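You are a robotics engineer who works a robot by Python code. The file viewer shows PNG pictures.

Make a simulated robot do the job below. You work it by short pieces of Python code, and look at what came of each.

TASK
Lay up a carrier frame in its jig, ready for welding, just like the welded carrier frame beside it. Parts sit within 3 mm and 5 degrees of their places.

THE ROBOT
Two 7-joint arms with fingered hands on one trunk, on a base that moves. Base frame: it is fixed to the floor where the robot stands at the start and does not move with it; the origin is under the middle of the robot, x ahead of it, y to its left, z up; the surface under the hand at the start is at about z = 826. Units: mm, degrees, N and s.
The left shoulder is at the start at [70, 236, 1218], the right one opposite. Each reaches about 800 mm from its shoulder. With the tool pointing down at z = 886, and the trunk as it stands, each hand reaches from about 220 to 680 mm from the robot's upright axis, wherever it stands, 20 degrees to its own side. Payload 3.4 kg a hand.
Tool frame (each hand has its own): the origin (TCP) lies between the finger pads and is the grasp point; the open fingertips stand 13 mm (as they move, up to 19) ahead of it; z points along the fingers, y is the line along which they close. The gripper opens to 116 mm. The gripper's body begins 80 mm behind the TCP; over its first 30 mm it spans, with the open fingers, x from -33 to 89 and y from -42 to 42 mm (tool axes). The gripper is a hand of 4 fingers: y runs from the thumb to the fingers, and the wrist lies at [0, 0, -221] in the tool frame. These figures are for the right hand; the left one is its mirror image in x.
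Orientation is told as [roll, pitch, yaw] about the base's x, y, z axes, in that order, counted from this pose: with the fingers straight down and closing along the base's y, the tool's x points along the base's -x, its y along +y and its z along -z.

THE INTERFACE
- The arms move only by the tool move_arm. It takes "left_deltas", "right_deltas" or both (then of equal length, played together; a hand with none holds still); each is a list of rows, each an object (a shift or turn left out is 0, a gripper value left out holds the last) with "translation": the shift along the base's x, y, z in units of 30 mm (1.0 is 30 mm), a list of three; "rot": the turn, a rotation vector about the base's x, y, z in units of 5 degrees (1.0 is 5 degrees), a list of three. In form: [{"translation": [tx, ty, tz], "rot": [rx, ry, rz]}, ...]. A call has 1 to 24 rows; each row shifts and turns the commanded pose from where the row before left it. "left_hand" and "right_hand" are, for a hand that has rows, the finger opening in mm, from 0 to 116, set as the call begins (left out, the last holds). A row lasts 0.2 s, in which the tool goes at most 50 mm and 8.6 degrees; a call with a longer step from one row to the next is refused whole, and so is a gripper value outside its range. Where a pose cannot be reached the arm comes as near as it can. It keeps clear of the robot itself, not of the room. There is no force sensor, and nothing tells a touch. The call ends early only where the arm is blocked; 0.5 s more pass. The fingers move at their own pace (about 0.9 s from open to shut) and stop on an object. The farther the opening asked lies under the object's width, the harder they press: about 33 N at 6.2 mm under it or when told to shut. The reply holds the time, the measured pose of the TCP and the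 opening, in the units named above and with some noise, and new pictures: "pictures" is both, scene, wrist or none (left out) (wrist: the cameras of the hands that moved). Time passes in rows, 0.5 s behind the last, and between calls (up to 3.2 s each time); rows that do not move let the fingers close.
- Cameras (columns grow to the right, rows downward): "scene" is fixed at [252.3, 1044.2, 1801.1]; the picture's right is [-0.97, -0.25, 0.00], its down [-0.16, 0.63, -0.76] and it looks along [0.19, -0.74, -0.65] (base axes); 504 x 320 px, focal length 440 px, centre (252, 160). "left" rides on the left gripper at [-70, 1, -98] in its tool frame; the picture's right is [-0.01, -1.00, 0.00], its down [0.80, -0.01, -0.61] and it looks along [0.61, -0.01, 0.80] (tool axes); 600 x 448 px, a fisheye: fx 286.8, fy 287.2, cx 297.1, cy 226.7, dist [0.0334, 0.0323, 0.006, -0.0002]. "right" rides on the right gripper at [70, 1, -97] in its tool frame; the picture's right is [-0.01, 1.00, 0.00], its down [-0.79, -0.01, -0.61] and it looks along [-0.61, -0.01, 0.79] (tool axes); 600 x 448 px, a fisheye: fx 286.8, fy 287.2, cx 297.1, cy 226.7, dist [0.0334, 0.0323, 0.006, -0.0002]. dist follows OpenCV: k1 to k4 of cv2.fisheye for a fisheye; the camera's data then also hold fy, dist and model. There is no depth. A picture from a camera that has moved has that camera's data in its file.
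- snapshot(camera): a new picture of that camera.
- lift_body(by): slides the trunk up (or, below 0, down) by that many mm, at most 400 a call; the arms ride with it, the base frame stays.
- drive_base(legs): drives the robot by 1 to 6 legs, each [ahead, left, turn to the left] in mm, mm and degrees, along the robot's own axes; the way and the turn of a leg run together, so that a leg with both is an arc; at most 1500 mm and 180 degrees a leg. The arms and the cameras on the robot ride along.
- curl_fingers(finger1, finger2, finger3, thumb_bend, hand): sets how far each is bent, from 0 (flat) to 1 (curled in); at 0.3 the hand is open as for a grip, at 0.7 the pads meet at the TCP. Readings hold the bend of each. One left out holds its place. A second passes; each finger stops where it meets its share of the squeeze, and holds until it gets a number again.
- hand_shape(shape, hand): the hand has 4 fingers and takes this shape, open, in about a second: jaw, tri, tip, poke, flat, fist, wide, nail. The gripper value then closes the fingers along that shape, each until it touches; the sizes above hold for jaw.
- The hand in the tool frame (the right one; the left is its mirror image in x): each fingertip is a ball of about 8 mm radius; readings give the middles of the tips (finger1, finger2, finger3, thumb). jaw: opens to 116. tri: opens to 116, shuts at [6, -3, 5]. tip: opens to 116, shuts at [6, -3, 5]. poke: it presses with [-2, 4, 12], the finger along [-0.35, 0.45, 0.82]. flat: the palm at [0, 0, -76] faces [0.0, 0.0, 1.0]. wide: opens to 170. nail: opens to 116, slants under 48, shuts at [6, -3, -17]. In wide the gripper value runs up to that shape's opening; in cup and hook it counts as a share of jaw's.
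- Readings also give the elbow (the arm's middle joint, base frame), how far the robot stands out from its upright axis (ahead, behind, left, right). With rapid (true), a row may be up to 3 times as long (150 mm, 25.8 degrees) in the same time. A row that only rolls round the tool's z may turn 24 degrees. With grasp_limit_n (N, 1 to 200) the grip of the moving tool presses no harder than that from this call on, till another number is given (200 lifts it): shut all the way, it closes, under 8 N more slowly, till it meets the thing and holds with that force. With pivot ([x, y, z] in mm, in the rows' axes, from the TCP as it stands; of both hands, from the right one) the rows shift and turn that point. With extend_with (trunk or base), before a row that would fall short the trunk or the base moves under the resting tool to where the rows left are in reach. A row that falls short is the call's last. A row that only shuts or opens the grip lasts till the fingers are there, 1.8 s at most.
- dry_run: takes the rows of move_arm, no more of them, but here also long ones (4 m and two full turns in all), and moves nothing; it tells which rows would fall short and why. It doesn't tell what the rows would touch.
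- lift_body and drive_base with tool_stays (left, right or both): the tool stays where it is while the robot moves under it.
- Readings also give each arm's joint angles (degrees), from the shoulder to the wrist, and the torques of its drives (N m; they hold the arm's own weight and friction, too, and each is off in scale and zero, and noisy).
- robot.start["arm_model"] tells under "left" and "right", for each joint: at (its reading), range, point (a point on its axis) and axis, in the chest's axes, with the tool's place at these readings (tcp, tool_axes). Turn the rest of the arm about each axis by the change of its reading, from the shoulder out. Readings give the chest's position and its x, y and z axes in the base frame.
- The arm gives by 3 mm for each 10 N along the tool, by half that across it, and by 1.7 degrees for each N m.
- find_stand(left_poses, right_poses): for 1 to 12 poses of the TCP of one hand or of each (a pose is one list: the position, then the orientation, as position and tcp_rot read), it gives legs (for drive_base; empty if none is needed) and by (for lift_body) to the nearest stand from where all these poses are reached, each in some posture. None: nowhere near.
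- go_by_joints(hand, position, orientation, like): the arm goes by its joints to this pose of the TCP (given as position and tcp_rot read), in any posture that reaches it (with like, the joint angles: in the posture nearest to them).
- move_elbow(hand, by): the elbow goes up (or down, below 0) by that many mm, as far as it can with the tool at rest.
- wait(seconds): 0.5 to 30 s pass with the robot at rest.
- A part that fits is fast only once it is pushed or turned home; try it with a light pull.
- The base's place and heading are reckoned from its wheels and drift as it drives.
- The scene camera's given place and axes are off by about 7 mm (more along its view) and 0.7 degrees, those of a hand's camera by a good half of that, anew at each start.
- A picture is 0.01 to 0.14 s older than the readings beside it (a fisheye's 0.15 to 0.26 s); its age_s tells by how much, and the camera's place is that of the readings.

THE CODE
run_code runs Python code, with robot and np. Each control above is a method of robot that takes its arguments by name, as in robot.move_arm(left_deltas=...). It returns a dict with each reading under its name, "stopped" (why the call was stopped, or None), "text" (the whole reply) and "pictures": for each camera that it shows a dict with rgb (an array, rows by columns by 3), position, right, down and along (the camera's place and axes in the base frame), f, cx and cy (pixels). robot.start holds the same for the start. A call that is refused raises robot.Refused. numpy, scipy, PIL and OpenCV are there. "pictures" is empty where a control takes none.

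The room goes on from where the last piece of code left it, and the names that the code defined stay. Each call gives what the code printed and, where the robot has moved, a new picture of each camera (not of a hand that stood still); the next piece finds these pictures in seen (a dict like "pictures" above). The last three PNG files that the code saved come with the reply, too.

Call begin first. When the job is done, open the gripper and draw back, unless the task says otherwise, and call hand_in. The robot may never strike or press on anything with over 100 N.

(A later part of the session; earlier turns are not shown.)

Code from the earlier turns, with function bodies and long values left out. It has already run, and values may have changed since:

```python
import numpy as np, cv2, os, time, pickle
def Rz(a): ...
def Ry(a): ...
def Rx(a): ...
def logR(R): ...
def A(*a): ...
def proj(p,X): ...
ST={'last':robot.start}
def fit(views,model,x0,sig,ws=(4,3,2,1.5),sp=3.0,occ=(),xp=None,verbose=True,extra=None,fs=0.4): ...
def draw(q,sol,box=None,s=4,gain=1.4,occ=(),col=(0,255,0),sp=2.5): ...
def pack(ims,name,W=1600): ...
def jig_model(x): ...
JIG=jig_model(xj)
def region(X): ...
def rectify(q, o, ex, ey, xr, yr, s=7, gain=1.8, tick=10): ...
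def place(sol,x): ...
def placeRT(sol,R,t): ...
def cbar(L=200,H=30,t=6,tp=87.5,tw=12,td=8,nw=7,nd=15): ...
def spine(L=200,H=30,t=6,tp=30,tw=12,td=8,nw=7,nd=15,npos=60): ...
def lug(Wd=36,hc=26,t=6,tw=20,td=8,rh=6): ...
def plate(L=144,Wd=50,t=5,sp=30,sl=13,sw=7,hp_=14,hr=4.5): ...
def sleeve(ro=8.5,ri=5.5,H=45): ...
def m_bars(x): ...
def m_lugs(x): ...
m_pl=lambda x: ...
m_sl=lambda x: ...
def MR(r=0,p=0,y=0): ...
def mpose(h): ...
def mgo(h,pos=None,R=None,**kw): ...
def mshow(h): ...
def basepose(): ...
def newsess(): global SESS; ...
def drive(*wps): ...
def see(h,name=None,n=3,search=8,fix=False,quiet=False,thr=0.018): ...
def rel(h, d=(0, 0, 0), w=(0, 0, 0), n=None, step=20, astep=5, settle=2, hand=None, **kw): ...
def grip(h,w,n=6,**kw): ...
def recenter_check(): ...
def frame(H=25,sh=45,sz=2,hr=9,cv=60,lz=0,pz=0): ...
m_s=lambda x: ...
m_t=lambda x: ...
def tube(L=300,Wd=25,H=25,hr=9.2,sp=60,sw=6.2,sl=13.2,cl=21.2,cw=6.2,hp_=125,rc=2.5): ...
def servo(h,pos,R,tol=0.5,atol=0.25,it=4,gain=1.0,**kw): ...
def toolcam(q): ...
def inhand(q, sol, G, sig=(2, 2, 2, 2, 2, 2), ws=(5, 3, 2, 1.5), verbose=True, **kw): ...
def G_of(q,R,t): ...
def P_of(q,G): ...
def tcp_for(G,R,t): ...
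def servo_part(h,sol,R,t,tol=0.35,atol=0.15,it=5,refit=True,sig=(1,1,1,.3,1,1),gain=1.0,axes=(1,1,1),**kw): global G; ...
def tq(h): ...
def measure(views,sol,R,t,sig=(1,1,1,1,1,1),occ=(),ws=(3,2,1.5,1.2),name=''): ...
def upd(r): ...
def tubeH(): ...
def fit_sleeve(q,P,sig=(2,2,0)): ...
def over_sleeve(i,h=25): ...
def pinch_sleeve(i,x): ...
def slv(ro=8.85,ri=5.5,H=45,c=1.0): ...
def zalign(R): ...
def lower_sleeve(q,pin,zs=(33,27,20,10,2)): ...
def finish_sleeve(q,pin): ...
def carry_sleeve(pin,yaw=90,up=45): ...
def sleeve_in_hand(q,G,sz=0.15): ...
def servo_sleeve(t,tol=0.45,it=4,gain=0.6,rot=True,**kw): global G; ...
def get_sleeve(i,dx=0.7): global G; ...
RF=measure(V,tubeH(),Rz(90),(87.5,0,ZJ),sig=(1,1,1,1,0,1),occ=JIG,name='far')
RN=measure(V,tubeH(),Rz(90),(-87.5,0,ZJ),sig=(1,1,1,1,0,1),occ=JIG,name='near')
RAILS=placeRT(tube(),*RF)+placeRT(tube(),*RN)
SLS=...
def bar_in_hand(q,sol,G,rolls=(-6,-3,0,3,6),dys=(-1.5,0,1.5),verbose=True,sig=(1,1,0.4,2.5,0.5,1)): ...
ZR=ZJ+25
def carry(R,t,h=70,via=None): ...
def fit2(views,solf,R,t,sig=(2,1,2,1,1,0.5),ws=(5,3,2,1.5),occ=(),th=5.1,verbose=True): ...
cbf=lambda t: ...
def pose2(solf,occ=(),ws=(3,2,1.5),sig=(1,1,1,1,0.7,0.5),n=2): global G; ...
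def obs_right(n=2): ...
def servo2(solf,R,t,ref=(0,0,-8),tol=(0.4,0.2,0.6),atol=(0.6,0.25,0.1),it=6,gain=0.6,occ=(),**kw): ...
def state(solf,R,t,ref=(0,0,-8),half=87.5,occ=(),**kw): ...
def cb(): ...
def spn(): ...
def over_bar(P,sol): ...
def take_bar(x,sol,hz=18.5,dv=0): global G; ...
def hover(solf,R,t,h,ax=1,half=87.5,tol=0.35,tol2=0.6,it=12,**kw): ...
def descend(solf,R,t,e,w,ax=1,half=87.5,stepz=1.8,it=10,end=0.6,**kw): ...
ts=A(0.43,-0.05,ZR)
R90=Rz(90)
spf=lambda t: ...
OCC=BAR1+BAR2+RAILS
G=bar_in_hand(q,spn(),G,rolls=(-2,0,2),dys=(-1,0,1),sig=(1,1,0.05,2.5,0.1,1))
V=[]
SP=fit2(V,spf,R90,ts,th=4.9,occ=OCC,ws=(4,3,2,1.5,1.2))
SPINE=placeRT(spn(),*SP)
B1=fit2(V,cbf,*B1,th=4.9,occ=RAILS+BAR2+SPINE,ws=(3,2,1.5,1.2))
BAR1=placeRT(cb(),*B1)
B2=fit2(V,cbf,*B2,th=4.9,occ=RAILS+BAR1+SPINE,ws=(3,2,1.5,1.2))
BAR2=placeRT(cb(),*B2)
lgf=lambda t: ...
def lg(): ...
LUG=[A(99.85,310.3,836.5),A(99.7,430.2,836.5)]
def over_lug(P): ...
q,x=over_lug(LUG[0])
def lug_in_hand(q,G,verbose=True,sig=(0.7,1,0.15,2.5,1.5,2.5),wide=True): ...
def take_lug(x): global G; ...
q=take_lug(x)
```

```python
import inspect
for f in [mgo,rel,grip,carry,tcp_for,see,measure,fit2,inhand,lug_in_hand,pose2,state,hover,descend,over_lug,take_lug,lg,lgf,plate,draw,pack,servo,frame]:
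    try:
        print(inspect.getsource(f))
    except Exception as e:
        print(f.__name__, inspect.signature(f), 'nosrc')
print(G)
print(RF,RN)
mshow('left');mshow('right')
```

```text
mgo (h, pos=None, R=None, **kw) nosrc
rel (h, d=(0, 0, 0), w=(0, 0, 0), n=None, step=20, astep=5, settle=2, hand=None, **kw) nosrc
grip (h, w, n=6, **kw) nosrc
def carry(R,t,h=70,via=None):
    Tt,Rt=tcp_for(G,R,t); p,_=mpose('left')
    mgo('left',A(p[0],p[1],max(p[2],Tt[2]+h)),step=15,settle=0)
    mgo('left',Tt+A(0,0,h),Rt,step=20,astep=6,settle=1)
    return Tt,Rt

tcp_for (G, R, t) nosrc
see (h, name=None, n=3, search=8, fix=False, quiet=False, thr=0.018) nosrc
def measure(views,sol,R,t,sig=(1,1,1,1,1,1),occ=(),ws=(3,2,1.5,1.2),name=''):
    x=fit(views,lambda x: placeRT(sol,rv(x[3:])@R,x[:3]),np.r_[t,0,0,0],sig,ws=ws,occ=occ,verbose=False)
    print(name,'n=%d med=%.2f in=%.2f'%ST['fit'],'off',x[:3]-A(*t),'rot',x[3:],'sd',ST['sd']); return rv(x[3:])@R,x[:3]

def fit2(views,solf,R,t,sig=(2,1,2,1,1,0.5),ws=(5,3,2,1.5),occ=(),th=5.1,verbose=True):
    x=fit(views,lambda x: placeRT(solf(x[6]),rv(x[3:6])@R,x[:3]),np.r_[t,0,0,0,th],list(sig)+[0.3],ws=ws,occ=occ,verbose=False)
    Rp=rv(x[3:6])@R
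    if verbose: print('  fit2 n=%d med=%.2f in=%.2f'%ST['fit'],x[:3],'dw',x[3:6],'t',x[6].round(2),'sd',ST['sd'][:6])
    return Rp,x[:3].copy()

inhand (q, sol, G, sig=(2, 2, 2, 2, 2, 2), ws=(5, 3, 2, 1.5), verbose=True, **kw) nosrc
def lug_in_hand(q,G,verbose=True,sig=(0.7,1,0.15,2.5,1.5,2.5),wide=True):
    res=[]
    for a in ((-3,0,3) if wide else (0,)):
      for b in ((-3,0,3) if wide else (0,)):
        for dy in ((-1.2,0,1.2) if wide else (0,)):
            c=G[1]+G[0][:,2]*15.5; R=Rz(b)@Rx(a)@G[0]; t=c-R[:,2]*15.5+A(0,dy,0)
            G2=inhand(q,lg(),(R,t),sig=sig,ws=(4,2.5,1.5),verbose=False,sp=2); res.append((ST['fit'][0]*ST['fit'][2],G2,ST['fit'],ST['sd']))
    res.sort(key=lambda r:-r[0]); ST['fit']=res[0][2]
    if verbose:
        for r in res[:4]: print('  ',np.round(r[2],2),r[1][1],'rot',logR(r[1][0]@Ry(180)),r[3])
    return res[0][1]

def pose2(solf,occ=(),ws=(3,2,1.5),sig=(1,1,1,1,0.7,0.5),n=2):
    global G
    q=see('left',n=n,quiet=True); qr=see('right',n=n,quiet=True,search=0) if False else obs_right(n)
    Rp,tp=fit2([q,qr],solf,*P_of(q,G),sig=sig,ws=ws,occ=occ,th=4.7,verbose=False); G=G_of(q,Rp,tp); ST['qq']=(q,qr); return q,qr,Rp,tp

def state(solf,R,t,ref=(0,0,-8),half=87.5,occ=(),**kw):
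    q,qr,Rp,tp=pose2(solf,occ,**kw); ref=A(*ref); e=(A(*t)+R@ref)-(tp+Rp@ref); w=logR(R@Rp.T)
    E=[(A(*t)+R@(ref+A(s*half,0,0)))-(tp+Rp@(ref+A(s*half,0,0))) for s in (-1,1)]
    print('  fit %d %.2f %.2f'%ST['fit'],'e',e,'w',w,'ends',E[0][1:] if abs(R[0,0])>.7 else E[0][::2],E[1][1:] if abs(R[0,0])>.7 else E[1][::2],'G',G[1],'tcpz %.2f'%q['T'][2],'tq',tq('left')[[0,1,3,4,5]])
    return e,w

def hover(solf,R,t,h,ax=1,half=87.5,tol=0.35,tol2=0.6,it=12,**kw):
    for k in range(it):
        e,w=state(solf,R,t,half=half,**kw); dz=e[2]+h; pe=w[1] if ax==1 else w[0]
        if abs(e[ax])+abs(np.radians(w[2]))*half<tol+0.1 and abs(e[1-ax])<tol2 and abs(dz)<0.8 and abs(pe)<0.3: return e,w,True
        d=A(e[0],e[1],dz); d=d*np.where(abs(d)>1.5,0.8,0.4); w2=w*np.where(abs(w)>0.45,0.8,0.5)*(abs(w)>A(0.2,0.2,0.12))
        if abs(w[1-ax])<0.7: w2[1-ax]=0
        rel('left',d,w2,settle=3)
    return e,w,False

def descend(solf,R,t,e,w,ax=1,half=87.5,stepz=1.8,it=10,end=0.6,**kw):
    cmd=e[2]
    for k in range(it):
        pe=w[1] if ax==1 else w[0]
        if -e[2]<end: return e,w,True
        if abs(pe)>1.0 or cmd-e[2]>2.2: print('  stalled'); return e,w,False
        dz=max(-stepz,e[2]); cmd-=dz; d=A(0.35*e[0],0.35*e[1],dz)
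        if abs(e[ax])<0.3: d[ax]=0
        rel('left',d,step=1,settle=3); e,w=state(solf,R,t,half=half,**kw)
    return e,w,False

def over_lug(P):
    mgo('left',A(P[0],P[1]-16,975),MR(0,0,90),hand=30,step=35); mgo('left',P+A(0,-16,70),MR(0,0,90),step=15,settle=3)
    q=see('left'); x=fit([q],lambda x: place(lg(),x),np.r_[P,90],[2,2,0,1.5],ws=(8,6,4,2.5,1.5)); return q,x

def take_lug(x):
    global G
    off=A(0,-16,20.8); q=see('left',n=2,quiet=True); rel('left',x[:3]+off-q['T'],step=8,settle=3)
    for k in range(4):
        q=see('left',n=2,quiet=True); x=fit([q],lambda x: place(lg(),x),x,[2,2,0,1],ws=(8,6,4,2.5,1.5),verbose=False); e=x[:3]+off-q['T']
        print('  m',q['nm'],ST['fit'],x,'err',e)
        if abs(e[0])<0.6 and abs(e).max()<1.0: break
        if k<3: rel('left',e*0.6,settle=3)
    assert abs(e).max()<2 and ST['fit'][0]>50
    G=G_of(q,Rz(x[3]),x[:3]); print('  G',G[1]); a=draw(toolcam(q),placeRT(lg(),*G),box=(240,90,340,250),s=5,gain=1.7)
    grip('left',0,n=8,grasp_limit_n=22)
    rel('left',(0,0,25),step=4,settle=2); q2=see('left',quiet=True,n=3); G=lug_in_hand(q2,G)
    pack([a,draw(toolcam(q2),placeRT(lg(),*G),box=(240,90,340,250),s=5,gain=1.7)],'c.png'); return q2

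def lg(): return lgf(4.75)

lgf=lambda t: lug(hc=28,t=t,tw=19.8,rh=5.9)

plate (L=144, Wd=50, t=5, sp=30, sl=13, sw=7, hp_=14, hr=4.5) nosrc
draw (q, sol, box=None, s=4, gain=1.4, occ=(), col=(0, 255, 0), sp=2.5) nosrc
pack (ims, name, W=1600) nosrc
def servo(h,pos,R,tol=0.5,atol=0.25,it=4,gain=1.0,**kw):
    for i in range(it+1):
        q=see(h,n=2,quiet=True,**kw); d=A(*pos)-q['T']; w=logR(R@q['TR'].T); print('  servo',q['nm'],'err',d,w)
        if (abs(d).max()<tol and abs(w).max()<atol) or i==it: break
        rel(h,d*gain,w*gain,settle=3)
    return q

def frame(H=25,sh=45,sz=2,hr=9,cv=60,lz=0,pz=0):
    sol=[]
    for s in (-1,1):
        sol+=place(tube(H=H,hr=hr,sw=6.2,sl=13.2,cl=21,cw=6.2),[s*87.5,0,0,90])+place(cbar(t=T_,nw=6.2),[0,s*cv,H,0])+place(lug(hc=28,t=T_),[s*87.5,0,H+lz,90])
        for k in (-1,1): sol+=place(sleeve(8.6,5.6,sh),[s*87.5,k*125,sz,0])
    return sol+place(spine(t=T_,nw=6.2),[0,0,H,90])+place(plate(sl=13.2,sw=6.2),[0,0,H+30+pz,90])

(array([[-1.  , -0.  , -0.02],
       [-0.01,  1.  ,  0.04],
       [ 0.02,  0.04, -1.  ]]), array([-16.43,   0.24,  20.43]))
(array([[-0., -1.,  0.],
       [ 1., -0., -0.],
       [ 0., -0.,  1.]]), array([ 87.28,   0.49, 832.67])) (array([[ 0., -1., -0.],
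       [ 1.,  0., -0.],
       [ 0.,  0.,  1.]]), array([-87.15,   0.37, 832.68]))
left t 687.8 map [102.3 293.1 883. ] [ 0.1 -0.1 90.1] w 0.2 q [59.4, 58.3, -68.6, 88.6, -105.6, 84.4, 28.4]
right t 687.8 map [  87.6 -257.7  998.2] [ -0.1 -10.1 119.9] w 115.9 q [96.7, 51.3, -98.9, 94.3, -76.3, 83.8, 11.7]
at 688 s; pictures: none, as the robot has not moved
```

```python
LT1=A(87.3,0.45,ZR)
mgo('right',A(-10,-200,1000),MR(0,-12,60),step=30)
mgo('left',A(102,293,960),step=15,settle=0)
Tt,Rt=tcp_for(G,Rz(90),LT1); print(Tt,logR(Rt@MR(0,0,90).T))
mgo('left',Tt+A(0,0,75),Rt,step=20,astep=6,settle=2)
mgo('right',A(-5,-92,950),MR(0,-12,45),step=20,settle=3)
q=see('left'); qr=see('right')
mshow('left');mshow('right')
```

```text
[ 88.37 -16.28 877.93] [0.87 2.11 0.29]
  see left None m 115/182 rms 0.19 tcp [ 89.05 -15.58 952.08] [ 1.81 -0.81 90.09] d [-0.  -1.   0.5] sd [0.12 0.16 0.12]
  see right None m 67/151 rms 0.22 tcp [ -1.96 -92.05 949.3 ] [ -0.04 -11.79  44.89] d [1.  0.  0.1] sd [0.13 0.18 0.17]
left t 698.6 map [ 89.2 -14.3 952.6] [ 1.8 -0.8 90. ] w 0.2 q [71.1, 15.2, -73.3, 81.7, -108.7, 99.7, 62.9]
right t 698.6 map [ -2.8 -92.1 949. ] [  0.1 -11.7  44.9] w 115.9 q [93.5, 35.7, -103.7, 120.6, -101.6, 69.7, 131.9]
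at 699 s; pictures: scene, right, left
```

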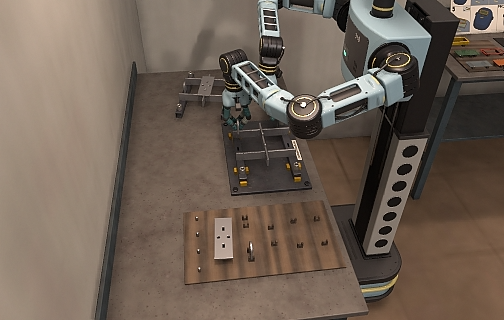

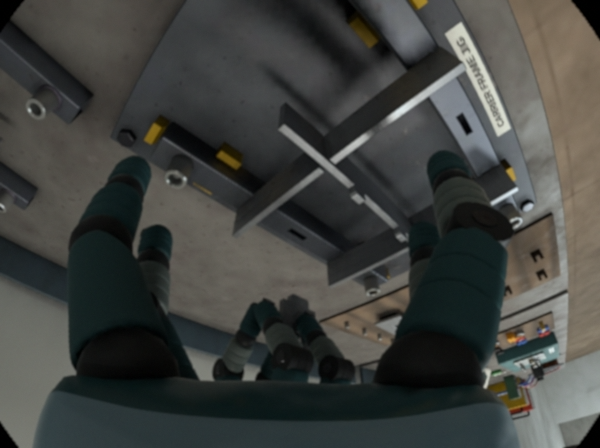

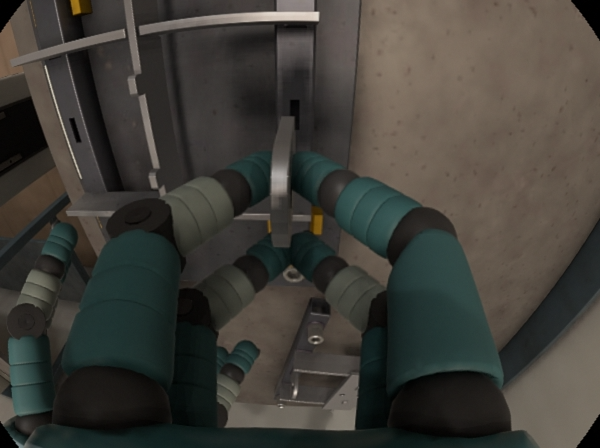

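```python
print(len(OCC),len(JIG),len(RAILS),len(SLS))
occ_=BAR1+BAR2+SPINE+SLS
RF=measure([q,qr],tubeH(),*RF,sig=(1,1,0.3,0.3,0,1),occ=occ_,name='RF')
RN=measure([q,qr],tubeH(),*RN,sig=(1,1,0.3,0.3,0,1),occ=occ_,name='RN')
def ctr(q,P,hw,hh=None):
    uv=proj(q,A(*P)[None])[0] if 'proj' in globals() else None
    hh=hh or hw
    return (int(uv[0]-hw),int(uv[1]-hh),int(uv[0]+hw),int(uv[1]+hh))
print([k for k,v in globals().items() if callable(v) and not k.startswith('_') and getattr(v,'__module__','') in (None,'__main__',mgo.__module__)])
```

```text
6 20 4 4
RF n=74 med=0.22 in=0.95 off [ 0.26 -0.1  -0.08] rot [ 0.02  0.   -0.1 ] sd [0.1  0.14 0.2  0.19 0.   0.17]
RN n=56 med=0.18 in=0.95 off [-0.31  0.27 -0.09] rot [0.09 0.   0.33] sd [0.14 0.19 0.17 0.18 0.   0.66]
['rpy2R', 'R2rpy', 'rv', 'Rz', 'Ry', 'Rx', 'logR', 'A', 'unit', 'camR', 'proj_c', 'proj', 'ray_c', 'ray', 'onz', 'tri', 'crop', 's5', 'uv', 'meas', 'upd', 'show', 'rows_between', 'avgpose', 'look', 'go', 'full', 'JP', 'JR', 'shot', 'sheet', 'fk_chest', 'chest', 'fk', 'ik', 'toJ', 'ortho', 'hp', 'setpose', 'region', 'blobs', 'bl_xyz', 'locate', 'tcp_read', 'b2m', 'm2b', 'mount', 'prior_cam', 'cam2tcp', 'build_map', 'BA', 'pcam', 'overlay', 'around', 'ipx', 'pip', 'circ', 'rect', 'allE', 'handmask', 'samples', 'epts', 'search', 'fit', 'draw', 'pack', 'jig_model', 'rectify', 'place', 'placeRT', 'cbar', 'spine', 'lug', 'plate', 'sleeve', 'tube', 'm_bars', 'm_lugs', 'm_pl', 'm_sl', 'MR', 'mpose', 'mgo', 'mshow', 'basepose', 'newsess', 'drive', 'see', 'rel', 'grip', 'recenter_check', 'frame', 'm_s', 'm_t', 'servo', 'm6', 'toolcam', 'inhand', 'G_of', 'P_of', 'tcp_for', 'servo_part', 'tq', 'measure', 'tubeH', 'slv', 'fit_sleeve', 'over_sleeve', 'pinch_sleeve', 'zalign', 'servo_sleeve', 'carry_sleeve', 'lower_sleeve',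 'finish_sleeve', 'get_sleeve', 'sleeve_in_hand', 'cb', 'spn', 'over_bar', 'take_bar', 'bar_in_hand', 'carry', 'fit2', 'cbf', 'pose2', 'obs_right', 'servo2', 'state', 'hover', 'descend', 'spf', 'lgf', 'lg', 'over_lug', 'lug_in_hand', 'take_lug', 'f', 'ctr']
at 699 s; pictures: none, as the robot has not moved
```

```python
LT1=A(87.45,0.4,ZR)
Tt,Rt=tcp_for(G,Rz(90),LT1)
mgo('left',Tt+A(-0.5,0,24),Rt,step=10,settle=3)
e,w=state(lgf,Rz(90),LT1,half=10,ws=(5,3,2,1.5),sig=(1.5,1.5,1.5,2,2,1.5))
q,qr=ST['qq']
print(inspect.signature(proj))
def ctr(q,P,hw,hh=None):
    uv_=np.ravel(proj(q,A(*P))); hh=hh or hw
    return (int(uv_[0]-hw),int(uv_[1]-hh),int(uv_[0]+hw),int(uv_[1]+hh))
def showlug(name='a.png',rail=None):
    q,qr=ST['qq']; R,t=P_of(q,G); sol=placeRT(lg(),R,t)+placeRT(tubeH(),*(rail or RF))
    pack([draw(q,sol,box=ctr(q,t+A(0,0,5),45,80),s=5,gain=1.7),draw(qr,sol,box=ctr(qr,t+A(0,0,5),60,60),s=7,gain=2)],name)
    pack([draw(q,[],box=ctr(q,t+A(0,0,5),45,80),s=5,gain=1.7),draw(qr,[],box=ctr(qr,t+A(0,0,5),60,60),s=7,gain=2)],'raw_'+name)
showlug()
```

```text
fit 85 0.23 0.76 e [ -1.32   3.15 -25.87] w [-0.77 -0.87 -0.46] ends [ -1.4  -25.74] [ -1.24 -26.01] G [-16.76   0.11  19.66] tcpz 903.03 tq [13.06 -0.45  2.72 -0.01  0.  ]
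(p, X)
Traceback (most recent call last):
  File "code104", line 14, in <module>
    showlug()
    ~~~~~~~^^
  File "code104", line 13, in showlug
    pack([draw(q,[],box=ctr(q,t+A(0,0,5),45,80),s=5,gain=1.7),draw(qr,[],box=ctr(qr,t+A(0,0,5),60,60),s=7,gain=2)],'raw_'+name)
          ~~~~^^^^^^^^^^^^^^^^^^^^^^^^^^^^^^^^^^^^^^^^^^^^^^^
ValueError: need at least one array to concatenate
at 700 s; pictures: scene, left, a.png
```

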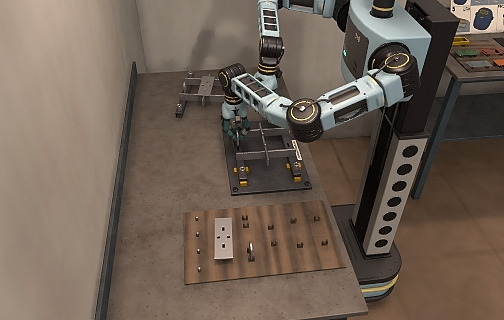

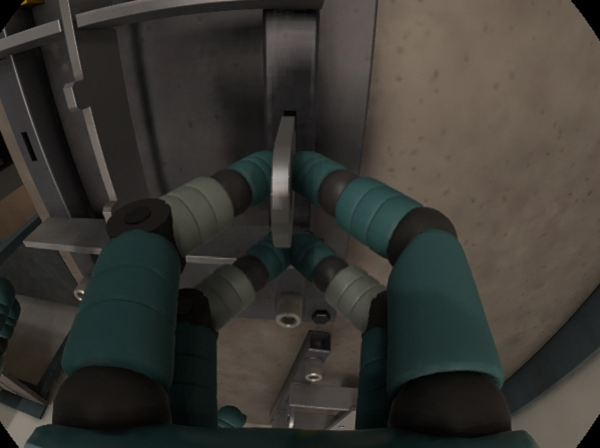

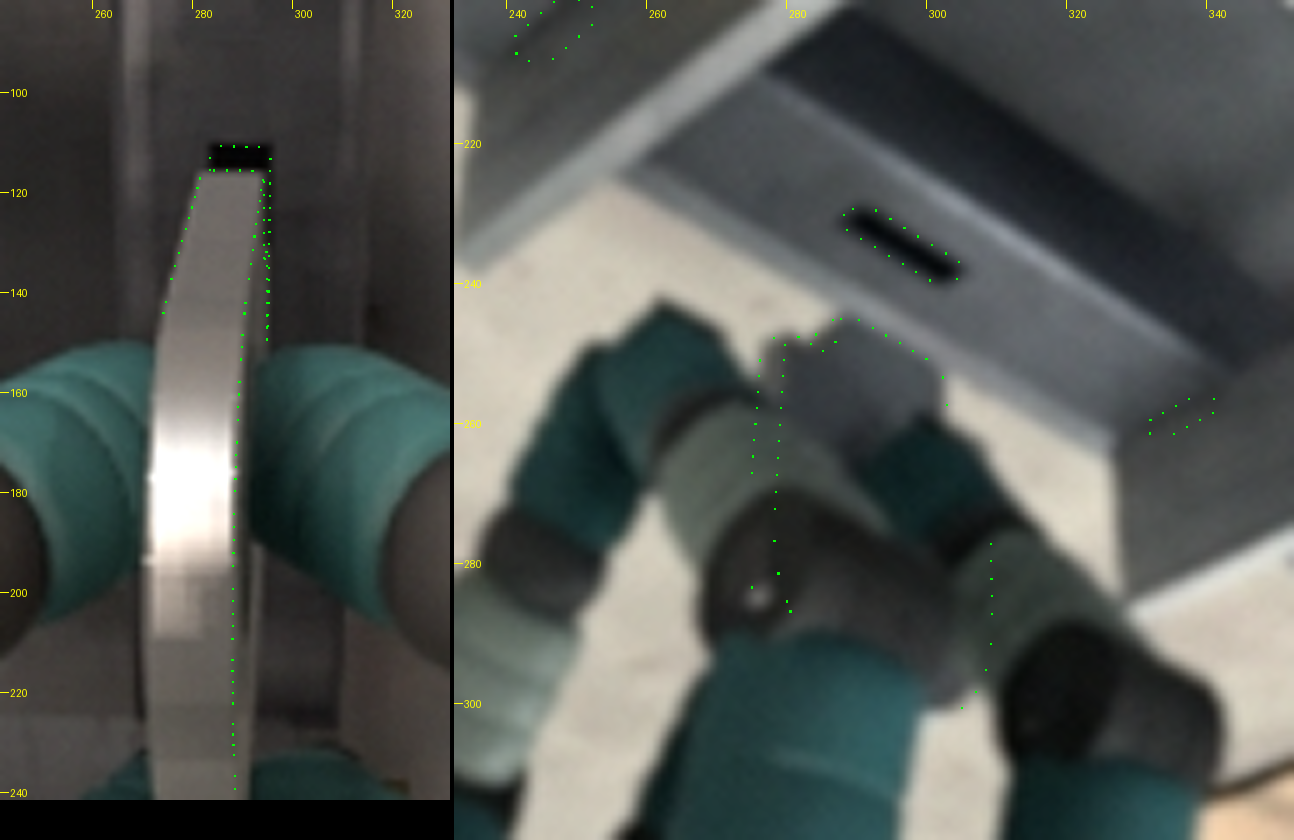

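```python
def showlug(name='a.png',rail=None):
    q,qr=ST['qq']; R,t=P_of(q,G); sol=placeRT(lg(),R,t)+placeRT(tubeH(),*(rail or RF))
    pack([draw(q,sol,box=ctr(q,t+A(0,0,5),45,80),s=5,gain=1.7),draw(qr,sol,box=ctr(qr,t+A(0,0,5),50,50),s=8,gain=2)],name)
def hoverL(t,h,it=10,tol=0.35,tol2=0.5,**kw):
    for k in range(it):
        e,w=state(lgf,Rz(90),t,half=10,**kw); dz=e[2]+h
        if abs(e[0])<tol and abs(e[1])<tol2 and abs(dz)<0.8 and abs(w).max()<0.9: return e,w,True
        d=A(e[0],e[1],dz); d=d*np.where(abs(d)>1.5,0.8,0.45); w2=w*0.6*(abs(w)>0.6)
        rel('left',d,w2,settle=3)
    return e,w,False
rel('left',(-1.0,2.5,-10),(-0.5,-0.6,-0.3),step=4,settle=3)
e,w,ok=hoverL(LT1,10.5); print(ok)
showlug()
```

```text
fit 75 0.22 0.75 e [ -0.03   0.12 -16.38] w [-0.27 -0.43  0.07] ends [ -0.02 -16.33] [ -0.04 -16.42] G [-16.78   0.14  19.5 ] tcpz 893.55 tq [13.15 -0.68  2.34 -0.01  0.02]
  fit 79 0.19 0.80 e [ -0.31   0.41 -10.9 ] w [-0.37 -0.48  0.05] ends [ -0.3  -10.84] [ -0.32 -10.97] G [-16.77   0.16  19.57] tcpz 888.14 tq [13.37 -1.51  2.28  0.03  0.03]
True
at 703 s; pictures: scene, left, a.png
```

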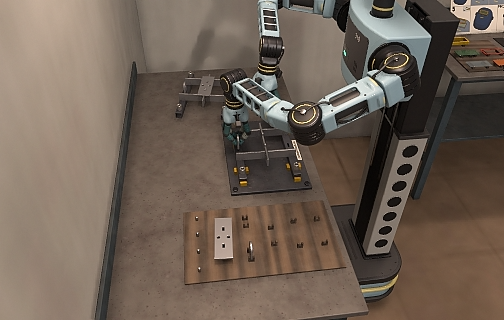

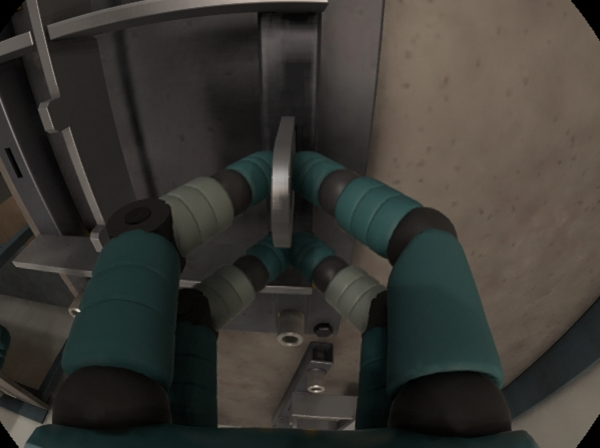

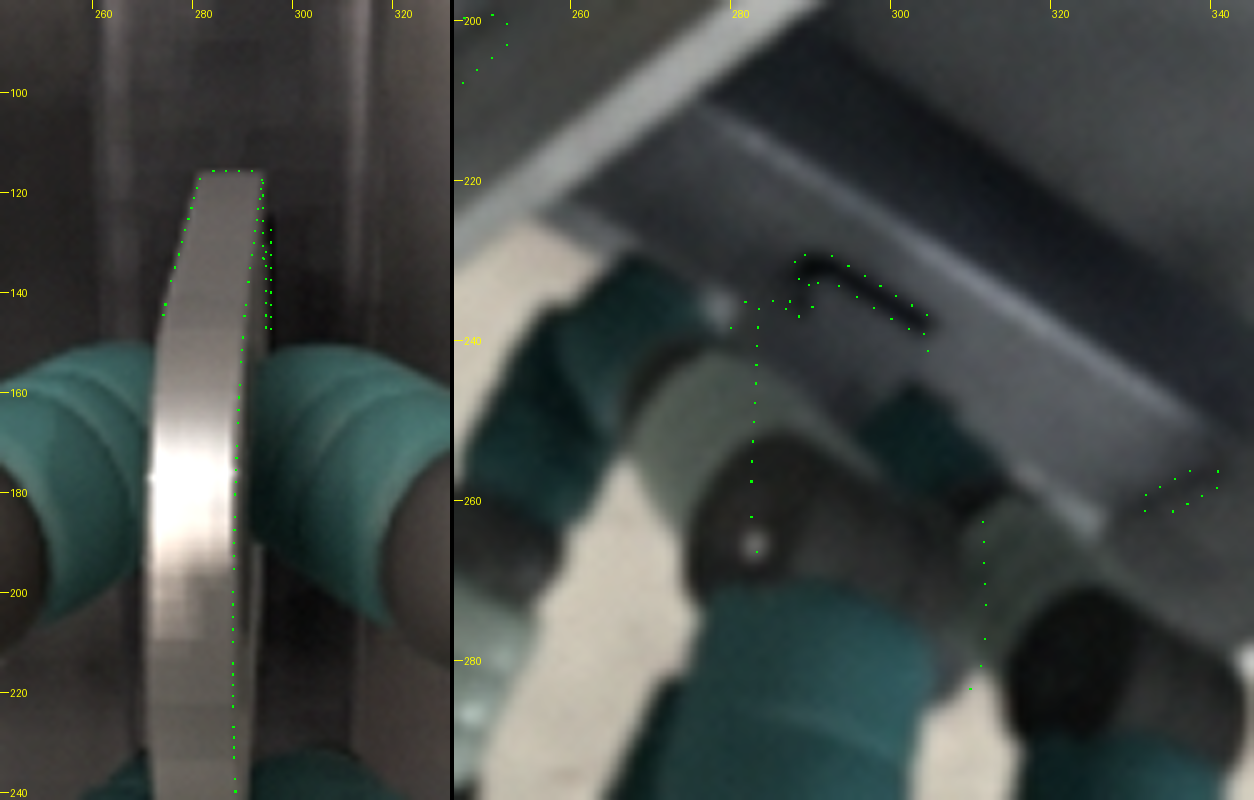

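```python
def descL(t,e,w,stepz=1.8,it=10,end=0.6,**kw):
    z0=G[1][2]; cmd=e[2]
    for k in range(it):
        if -e[2]<end: return e,w,True
        if abs(w).max()>3.0 or cmd-e[2]>2.2: print('  stalled'); return e,w,False
        dz=max(-stepz,e[2]); cmd-=dz; d=A(0.4*e[0],0.4*e[1],dz)
        if abs(e[0])<0.25: d[0]=0
        rel('left',d,step=1,settle=3); e,w=state(lgf,Rz(90),t,half=10,**kw)
    return e,w,False
e,w,ok=descL(LT1,e,w,it=4); print(ok)
showlug()
```

```text
fit 76 0.21 0.84 e [-0.77  0.85 -9.63] w [-0.63 -0.44 -0.02] ends [-0.78 -9.52] [-0.77 -9.74] G [-16.91   0.13  19.08] tcpz 886.37 tq [13.06 -1.04  2.45  0.    0.02]
  fit 78 0.22 0.71 e [ 0.13 -0.18 -7.24] w [-0.74 -0.47  0.07] ends [ 0.14 -7.11] [ 0.12 -7.37] G [-16.82   0.19  19.46] tcpz 884.37 tq [13.06 -0.81  2.45 -0.02  0.04]
  fit 80 0.25 0.80 e [ 0.54  0.17 -5.51] w [-0.8  -0.05  0.03] ends [ 0.55 -5.37] [ 0.54 -5.65] G [-16.7    0.09  19.91] tcpz 883.09 tq [12.61 -0.59  2.61  0.08  0.08]
  fit 71 0.17 0.87 e [ 0.31 -0.37 -4.2 ] w [-0.83 -0.46 -0.04] ends [ 0.31 -4.06] [ 0.32 -4.35] G [-16.77   0.15  19.63] tcpz 881.50 tq [13.07 -1.04  2.45 -0.03  0.  ]
False
at 707 s; pictures: scene, left, a.png
```

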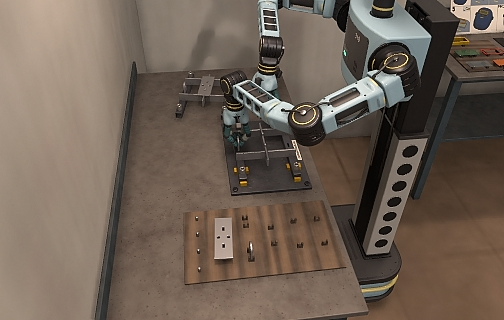

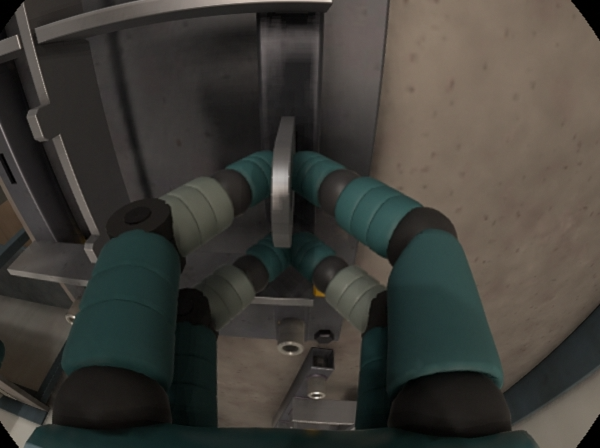

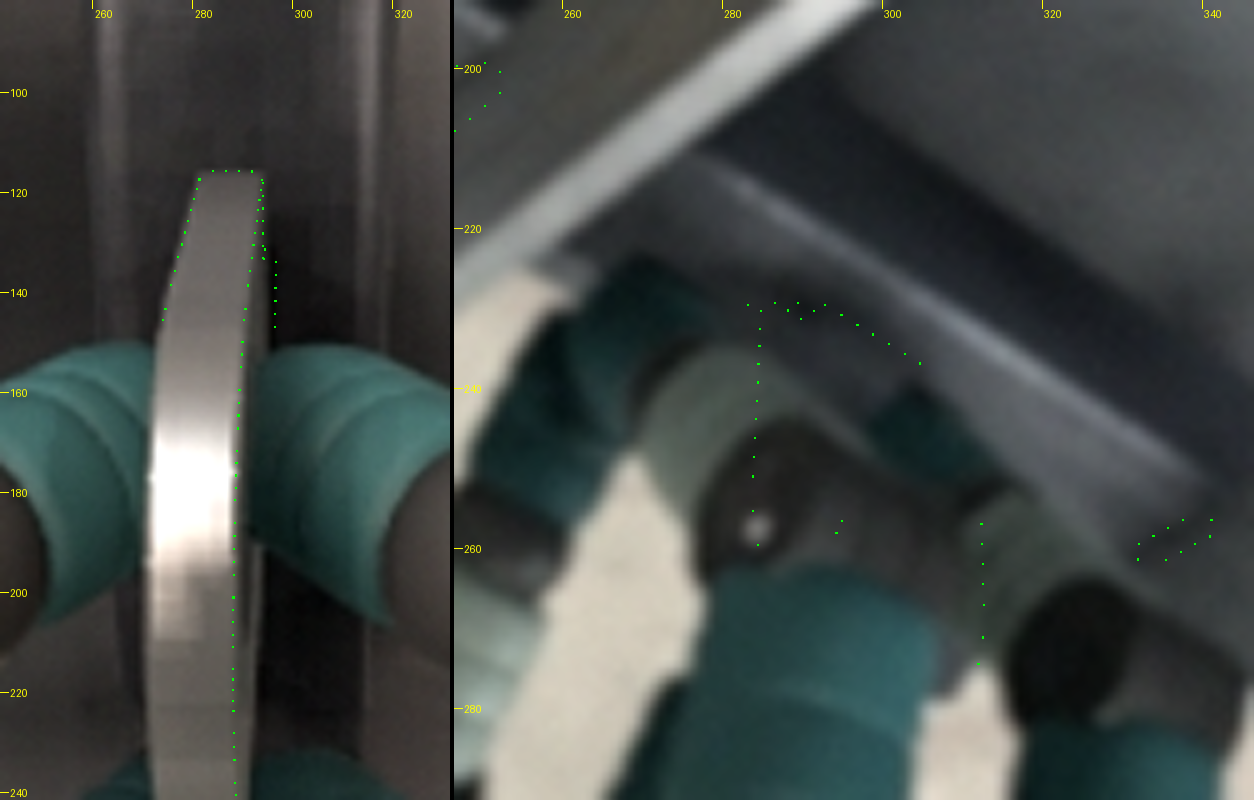

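```python
e,w,ok=descL(LT1,e,w,it=4,stepz=1.6,end=0.45); print(ok)
showlug()
```

```text
fit 74 0.18 0.81 e [ 0.24 -0.19 -3.52] w [-0.98 -0.47 -0.01] ends [ 0.24 -3.35] [ 0.24 -3.69] G [-16.82   0.16  19.49] tcpz 880.68 tq [13.17 -1.01  2.44 -0.02  0.01]
  fit 73 0.29 0.81 e [-0.37 -0.8  -0.62] w [-1.02 -1.1   0.08] ends [-0.36 -0.44] [-0.39 -0.79] G [-16.47   0.51  20.11] tcpz 878.39 tq [13.36 -0.98  2.17 -0.23 -0.05]
  fit 74 0.28 0.78 e [-0.2  -0.59  0.84] w [-0.74 -0.43  0.04] ends [-0.19  0.97] [-0.21  0.71] G [-16.35   0.22  20.7 ] tcpz 877.53 tq [13.48 -1.29  2.17  0.04  0.  ]
True
at 710 s; pictures: scene, left, a.png
```

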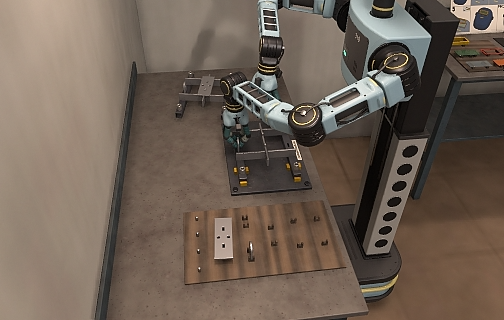

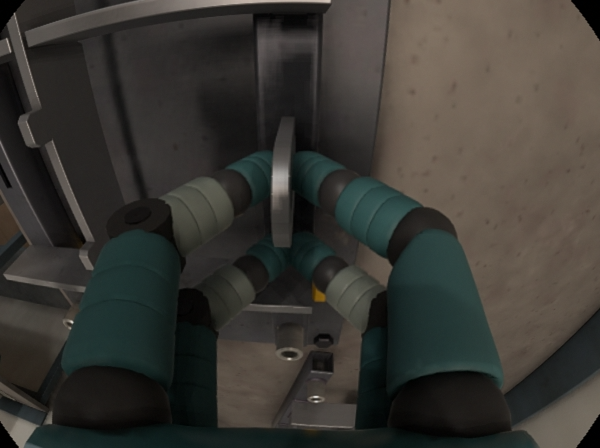

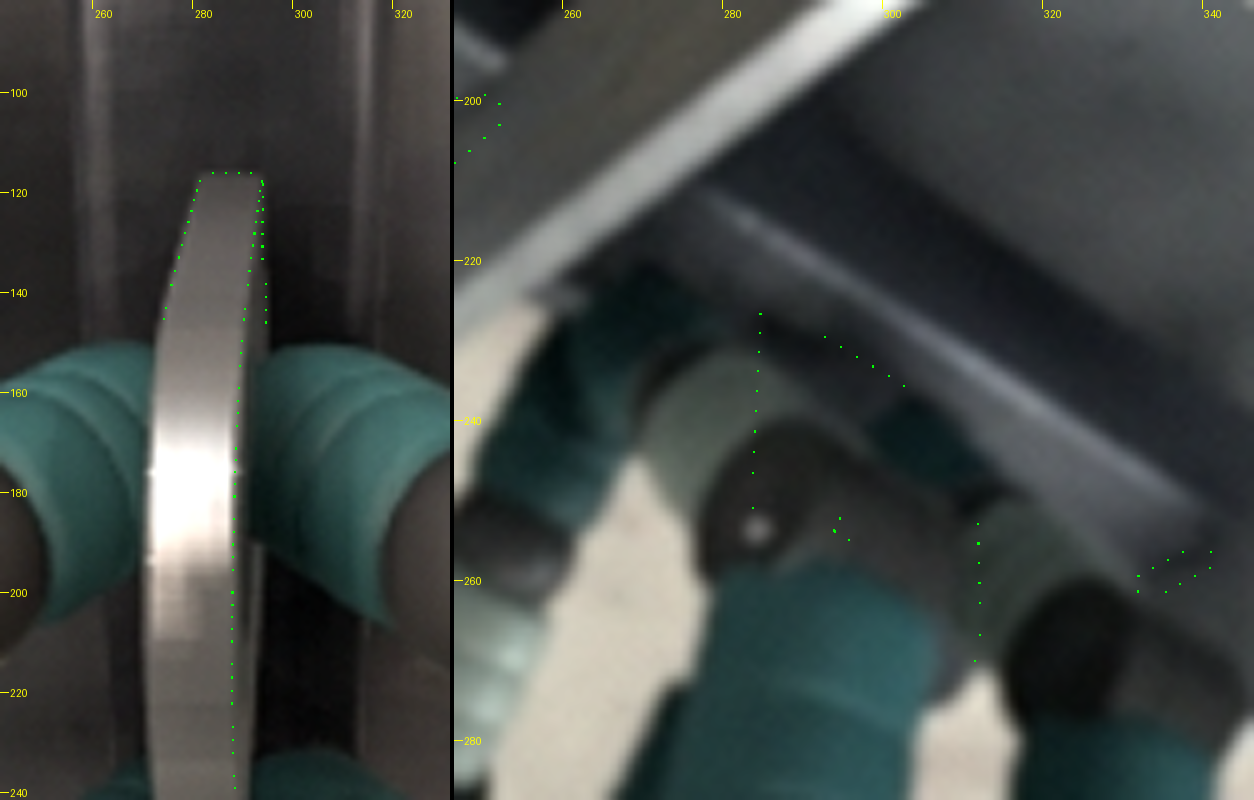

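```python
grip('left',26,n=6)
rel('left',(0,0,12),step=3,settle=1)
rel('left',(0,0,58),step=10,settle=3)
q=see('left'); qr=see('right')
L1=measure([q,qr],lg(),Rz(90),LT1,sig=(1,1,1,2,2,2),occ=BAR1+BAR2+SPINE,ws=(4,2.5,1.5),name='L1')
sol=placeRT(lg(),*L1)
pack([draw(q,sol,box=ctr(q,LT1+A(0,0,20),50,70),s=6,gain=1.7),draw(qr,sol,box=ctr(qr,LT1+A(0,0,20),50,50),s=8,gain=2)],'a.png')
```

```text
grip left 27.9 [[-17.8, 21.1, 3.7], [18.6, 20.5, 4.1], [19.7, -21.3, 3.5], [-18.2, -22.4, 4.5]]
  see left None m 120/203 rms 0.22 tcp [ 88.44 -16.82 947.67] [ 1.86 -0.26 90.12] d [ 0.2  0.3 -0.7] sd [0.11 0.13 0.1 ]
  see right None m 65/151 rms 0.25 tcp [ -1.86 -92.28 948.68] [  0.1  -11.69  44.96] d [ 1.3 -0.2 -0.4] sd [0.13 0.18 0.17]
L1 n=152 med=0.31 in=0.77 off [-0.32  0.11 -0.36] rot [-0.01  0.57 -0.37] sd [0.22 0.24 0.33 0.78 0.32 0.43]
at 716 s; pictures: scene, left, a.png
```

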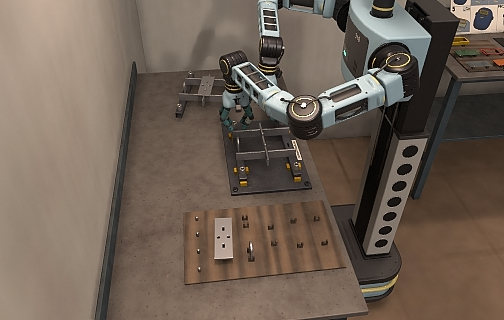

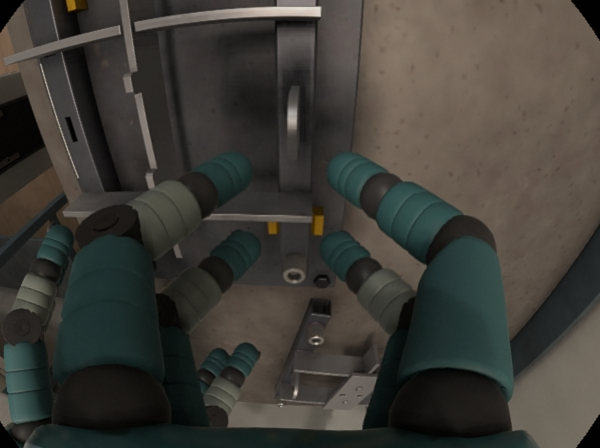

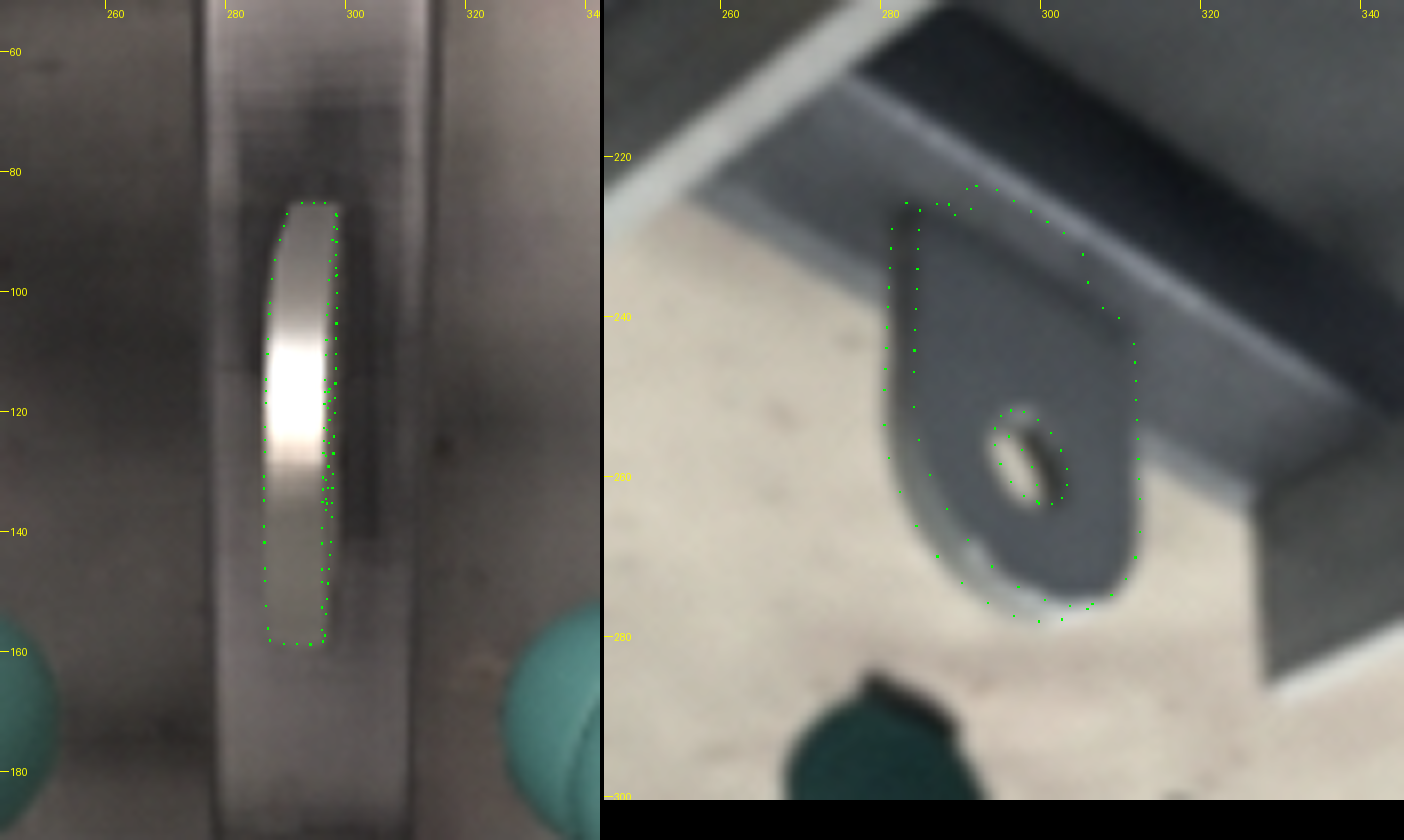

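```python
rel('left',(0,0,28),step=15,settle=0)
print(LUG)
q,x=over_lug(LUG[1]); print(x,ST['fit'])
pack([draw(q,place(lg(),x),box=ctr(q,x[:3]+A(0,0,20),50,70),s=6,gain=1.5)],'a.png')
```

```text
[array([ 99.85, 310.3 , 836.5 ]), array([ 99.7, 430.2, 836.5])]
  see left None m 33/42 rms 0.19 tcp [ 97.58 414.18 904.63] [-0.14  0.08 90.07] d [ 0.2  0.1 -0.2] sd [0.49 0.43 0.36]
fit n=53 med=0.23 in=0.96 x [100.16 430.22 836.5   89.92] sd [0.06 0.17 0.   0.33]
[100.16 430.22 836.5   89.92] (53, 0.2271108884537745, 0.9622641509433962)
at 722 s; pictures: scene, left, a.png
```

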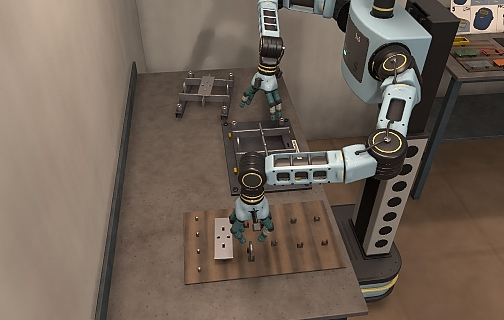

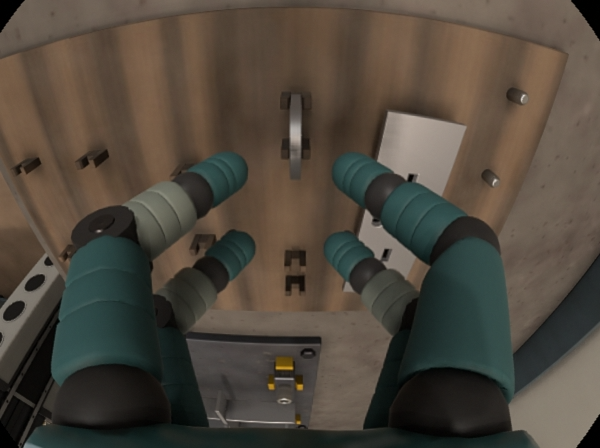

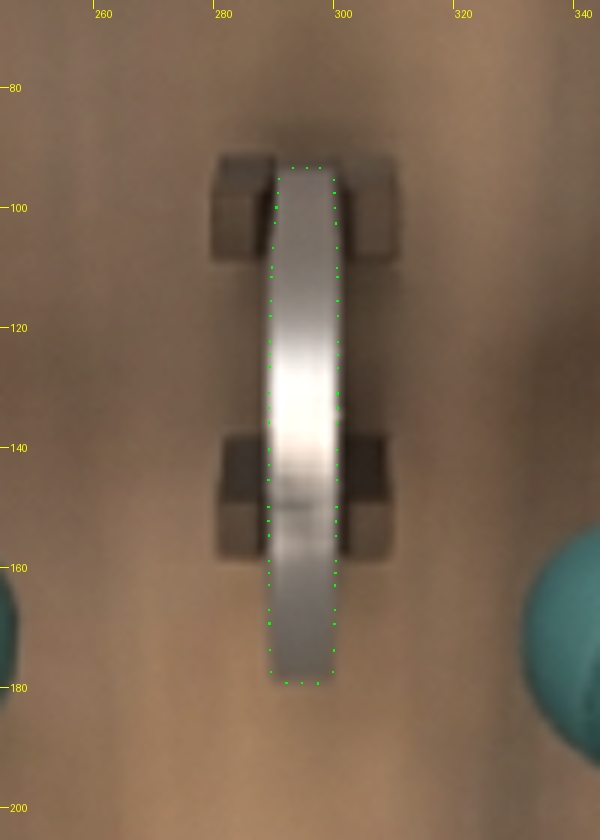

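```python
q=take_lug(x)
```

```text
NOT located 0 None
  m 0 (97, 0.3578751290143211, 0.845360824742268) [ 98.83 430.18 836.5   89.96] err [ 1.17 -0.33  0.98]
  NOT located 1 None
  m 0 (145, 0.4392006449333488, 0.6689655172413793) [100.04 429.53 836.5   90.11] err [ 0.26 -0.32 -0.06]
  G [-15.68  -0.23  20.86]
  grip left 4.2 [[-18.8, 7.5, 3.7], [18.5, 6.8, 2.9], [18.5, -5.0, 1.2], [-18.0, -8.4, 3.0]]
   [126.     0.3    0.88] [-15.57  -1.24  20.83] rot [0.32 0.19 0.31] [0.16 0.17 0.15 0.23 1.22 0.48]
   [109.     0.29   0.83] [-15.52  -1.35  20.84] rot [0.47 0.97 0.33] [0.15 0.19 0.15 0.18 1.16 0.56]
   [105.     0.3    0.82] [-15.53  -1.39  20.82] rot [0.47 0.84 0.15] [0.15 0.19 0.15 0.17 1.16 0.55]
   [78.    0.32  0.82] [-15.57  -1.21  20.83] rot [ 3.84 -0.29  0.33] [0.15 0.06 0.15 0.14 1.15 0.27]
at 730 s; pictures: scene, left, c.png
```

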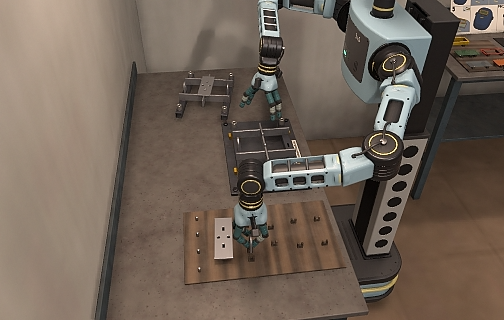

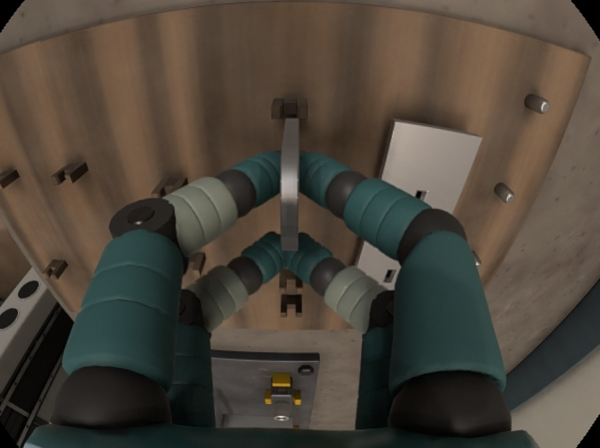

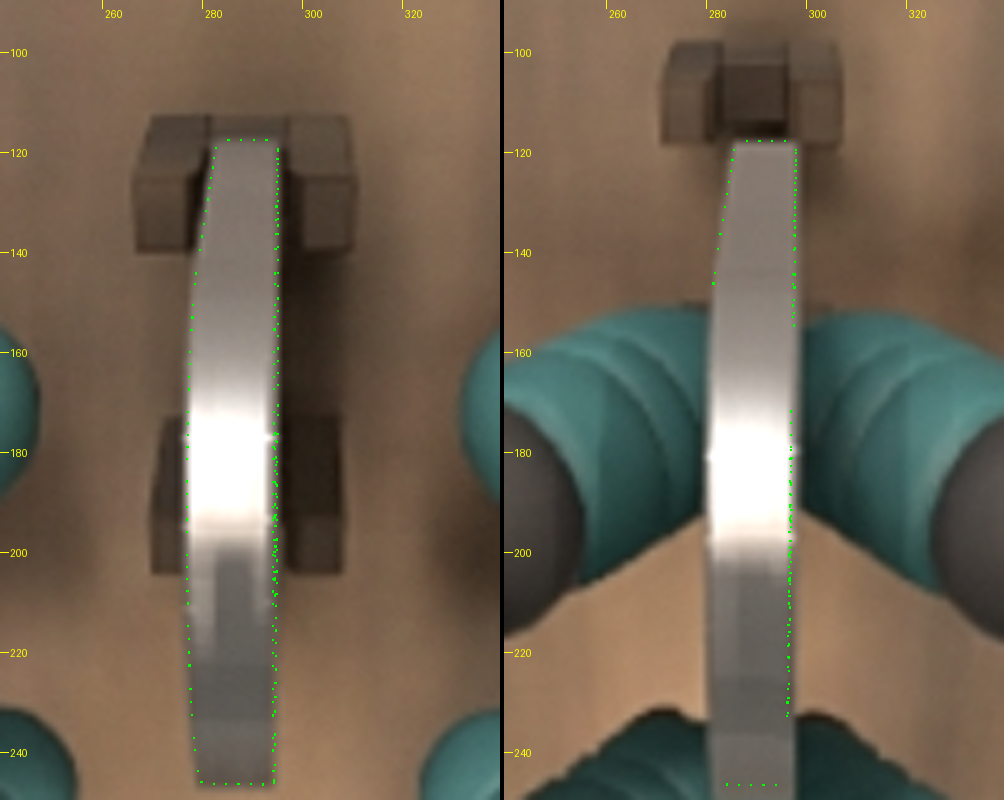

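```python
LT2=A(-87.35,0.5,ZR)
mgo('right',A(10,-130,990),MR(0,-12,60),step=25,settle=0)
mgo('right',A(10,-130,990),MR(0,-12,130),step=25,settle=0)
p,_=mpose('left'); mgo('left',A(p[0],p[1],965),step=15,settle=0)
Tt,Rt=tcp_for(G,Rz(90),LT2); print(Tt,logR(Rt@MR(0,0,90).T))
mgo('left',Tt+A(0,0,85),Rt,step=20,astep=6,settle=1)
mgo('left',Tt+A(0,0,65),Rt,step=10,settle=2)
mgo('right',A(5,-92,950),MR(0,-12,135),step=20,settle=3)
q=see('left'); qr=see('right')
mshow('left');mshow('right')
RN=measure([q,qr],tubeH(),*RN,sig=(1,1,0.3,0.3,0,0.5),occ=occ_,name='RN'); print(RN[1])
```

```text
[-88.39 -15.15 878.55] [0.19 0.32 0.31]
  see left None m 46/94 rms 0.14 tcp [-88.13 -13.59 944.4 ] [ 0.7  -0.27 90.58] d [ 0.1 -0.2  0.4] sd [0.17 0.21 0.23]
  see right None m 64/138 rms 0.19 tcp [  4.65 -91.32 950.12] [  0.51 -12.36 134.76] d [ 0.7 -0.1 -0.2] sd [0.24 0.19 0.1 ]
left t 744.1 map [-88.3 -13.8 944. ] [ 0.8 -0.3 90.6] w 3.6 q [68.3, 26.2, -81.9, 124.1, -106.7, 99.5, 96.0]
right t 744.1 map [  4.8 -90.4 950.7] [  0.4 -12.4 134.8] w 115.9 q [88.2, 31.9, -96.9, 103.7, -82.1, 77.6, 25.1]
RN n=66 med=0.26 in=0.91 off [ 0.38 -0.12 -0.05] rot [ 0.01  0.   -0.08] sd [0.11 0.14 0.22 0.2  0.   0.16]
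[-87.08   0.52 832.55]
at 744 s; pictures: scene, right, left
```

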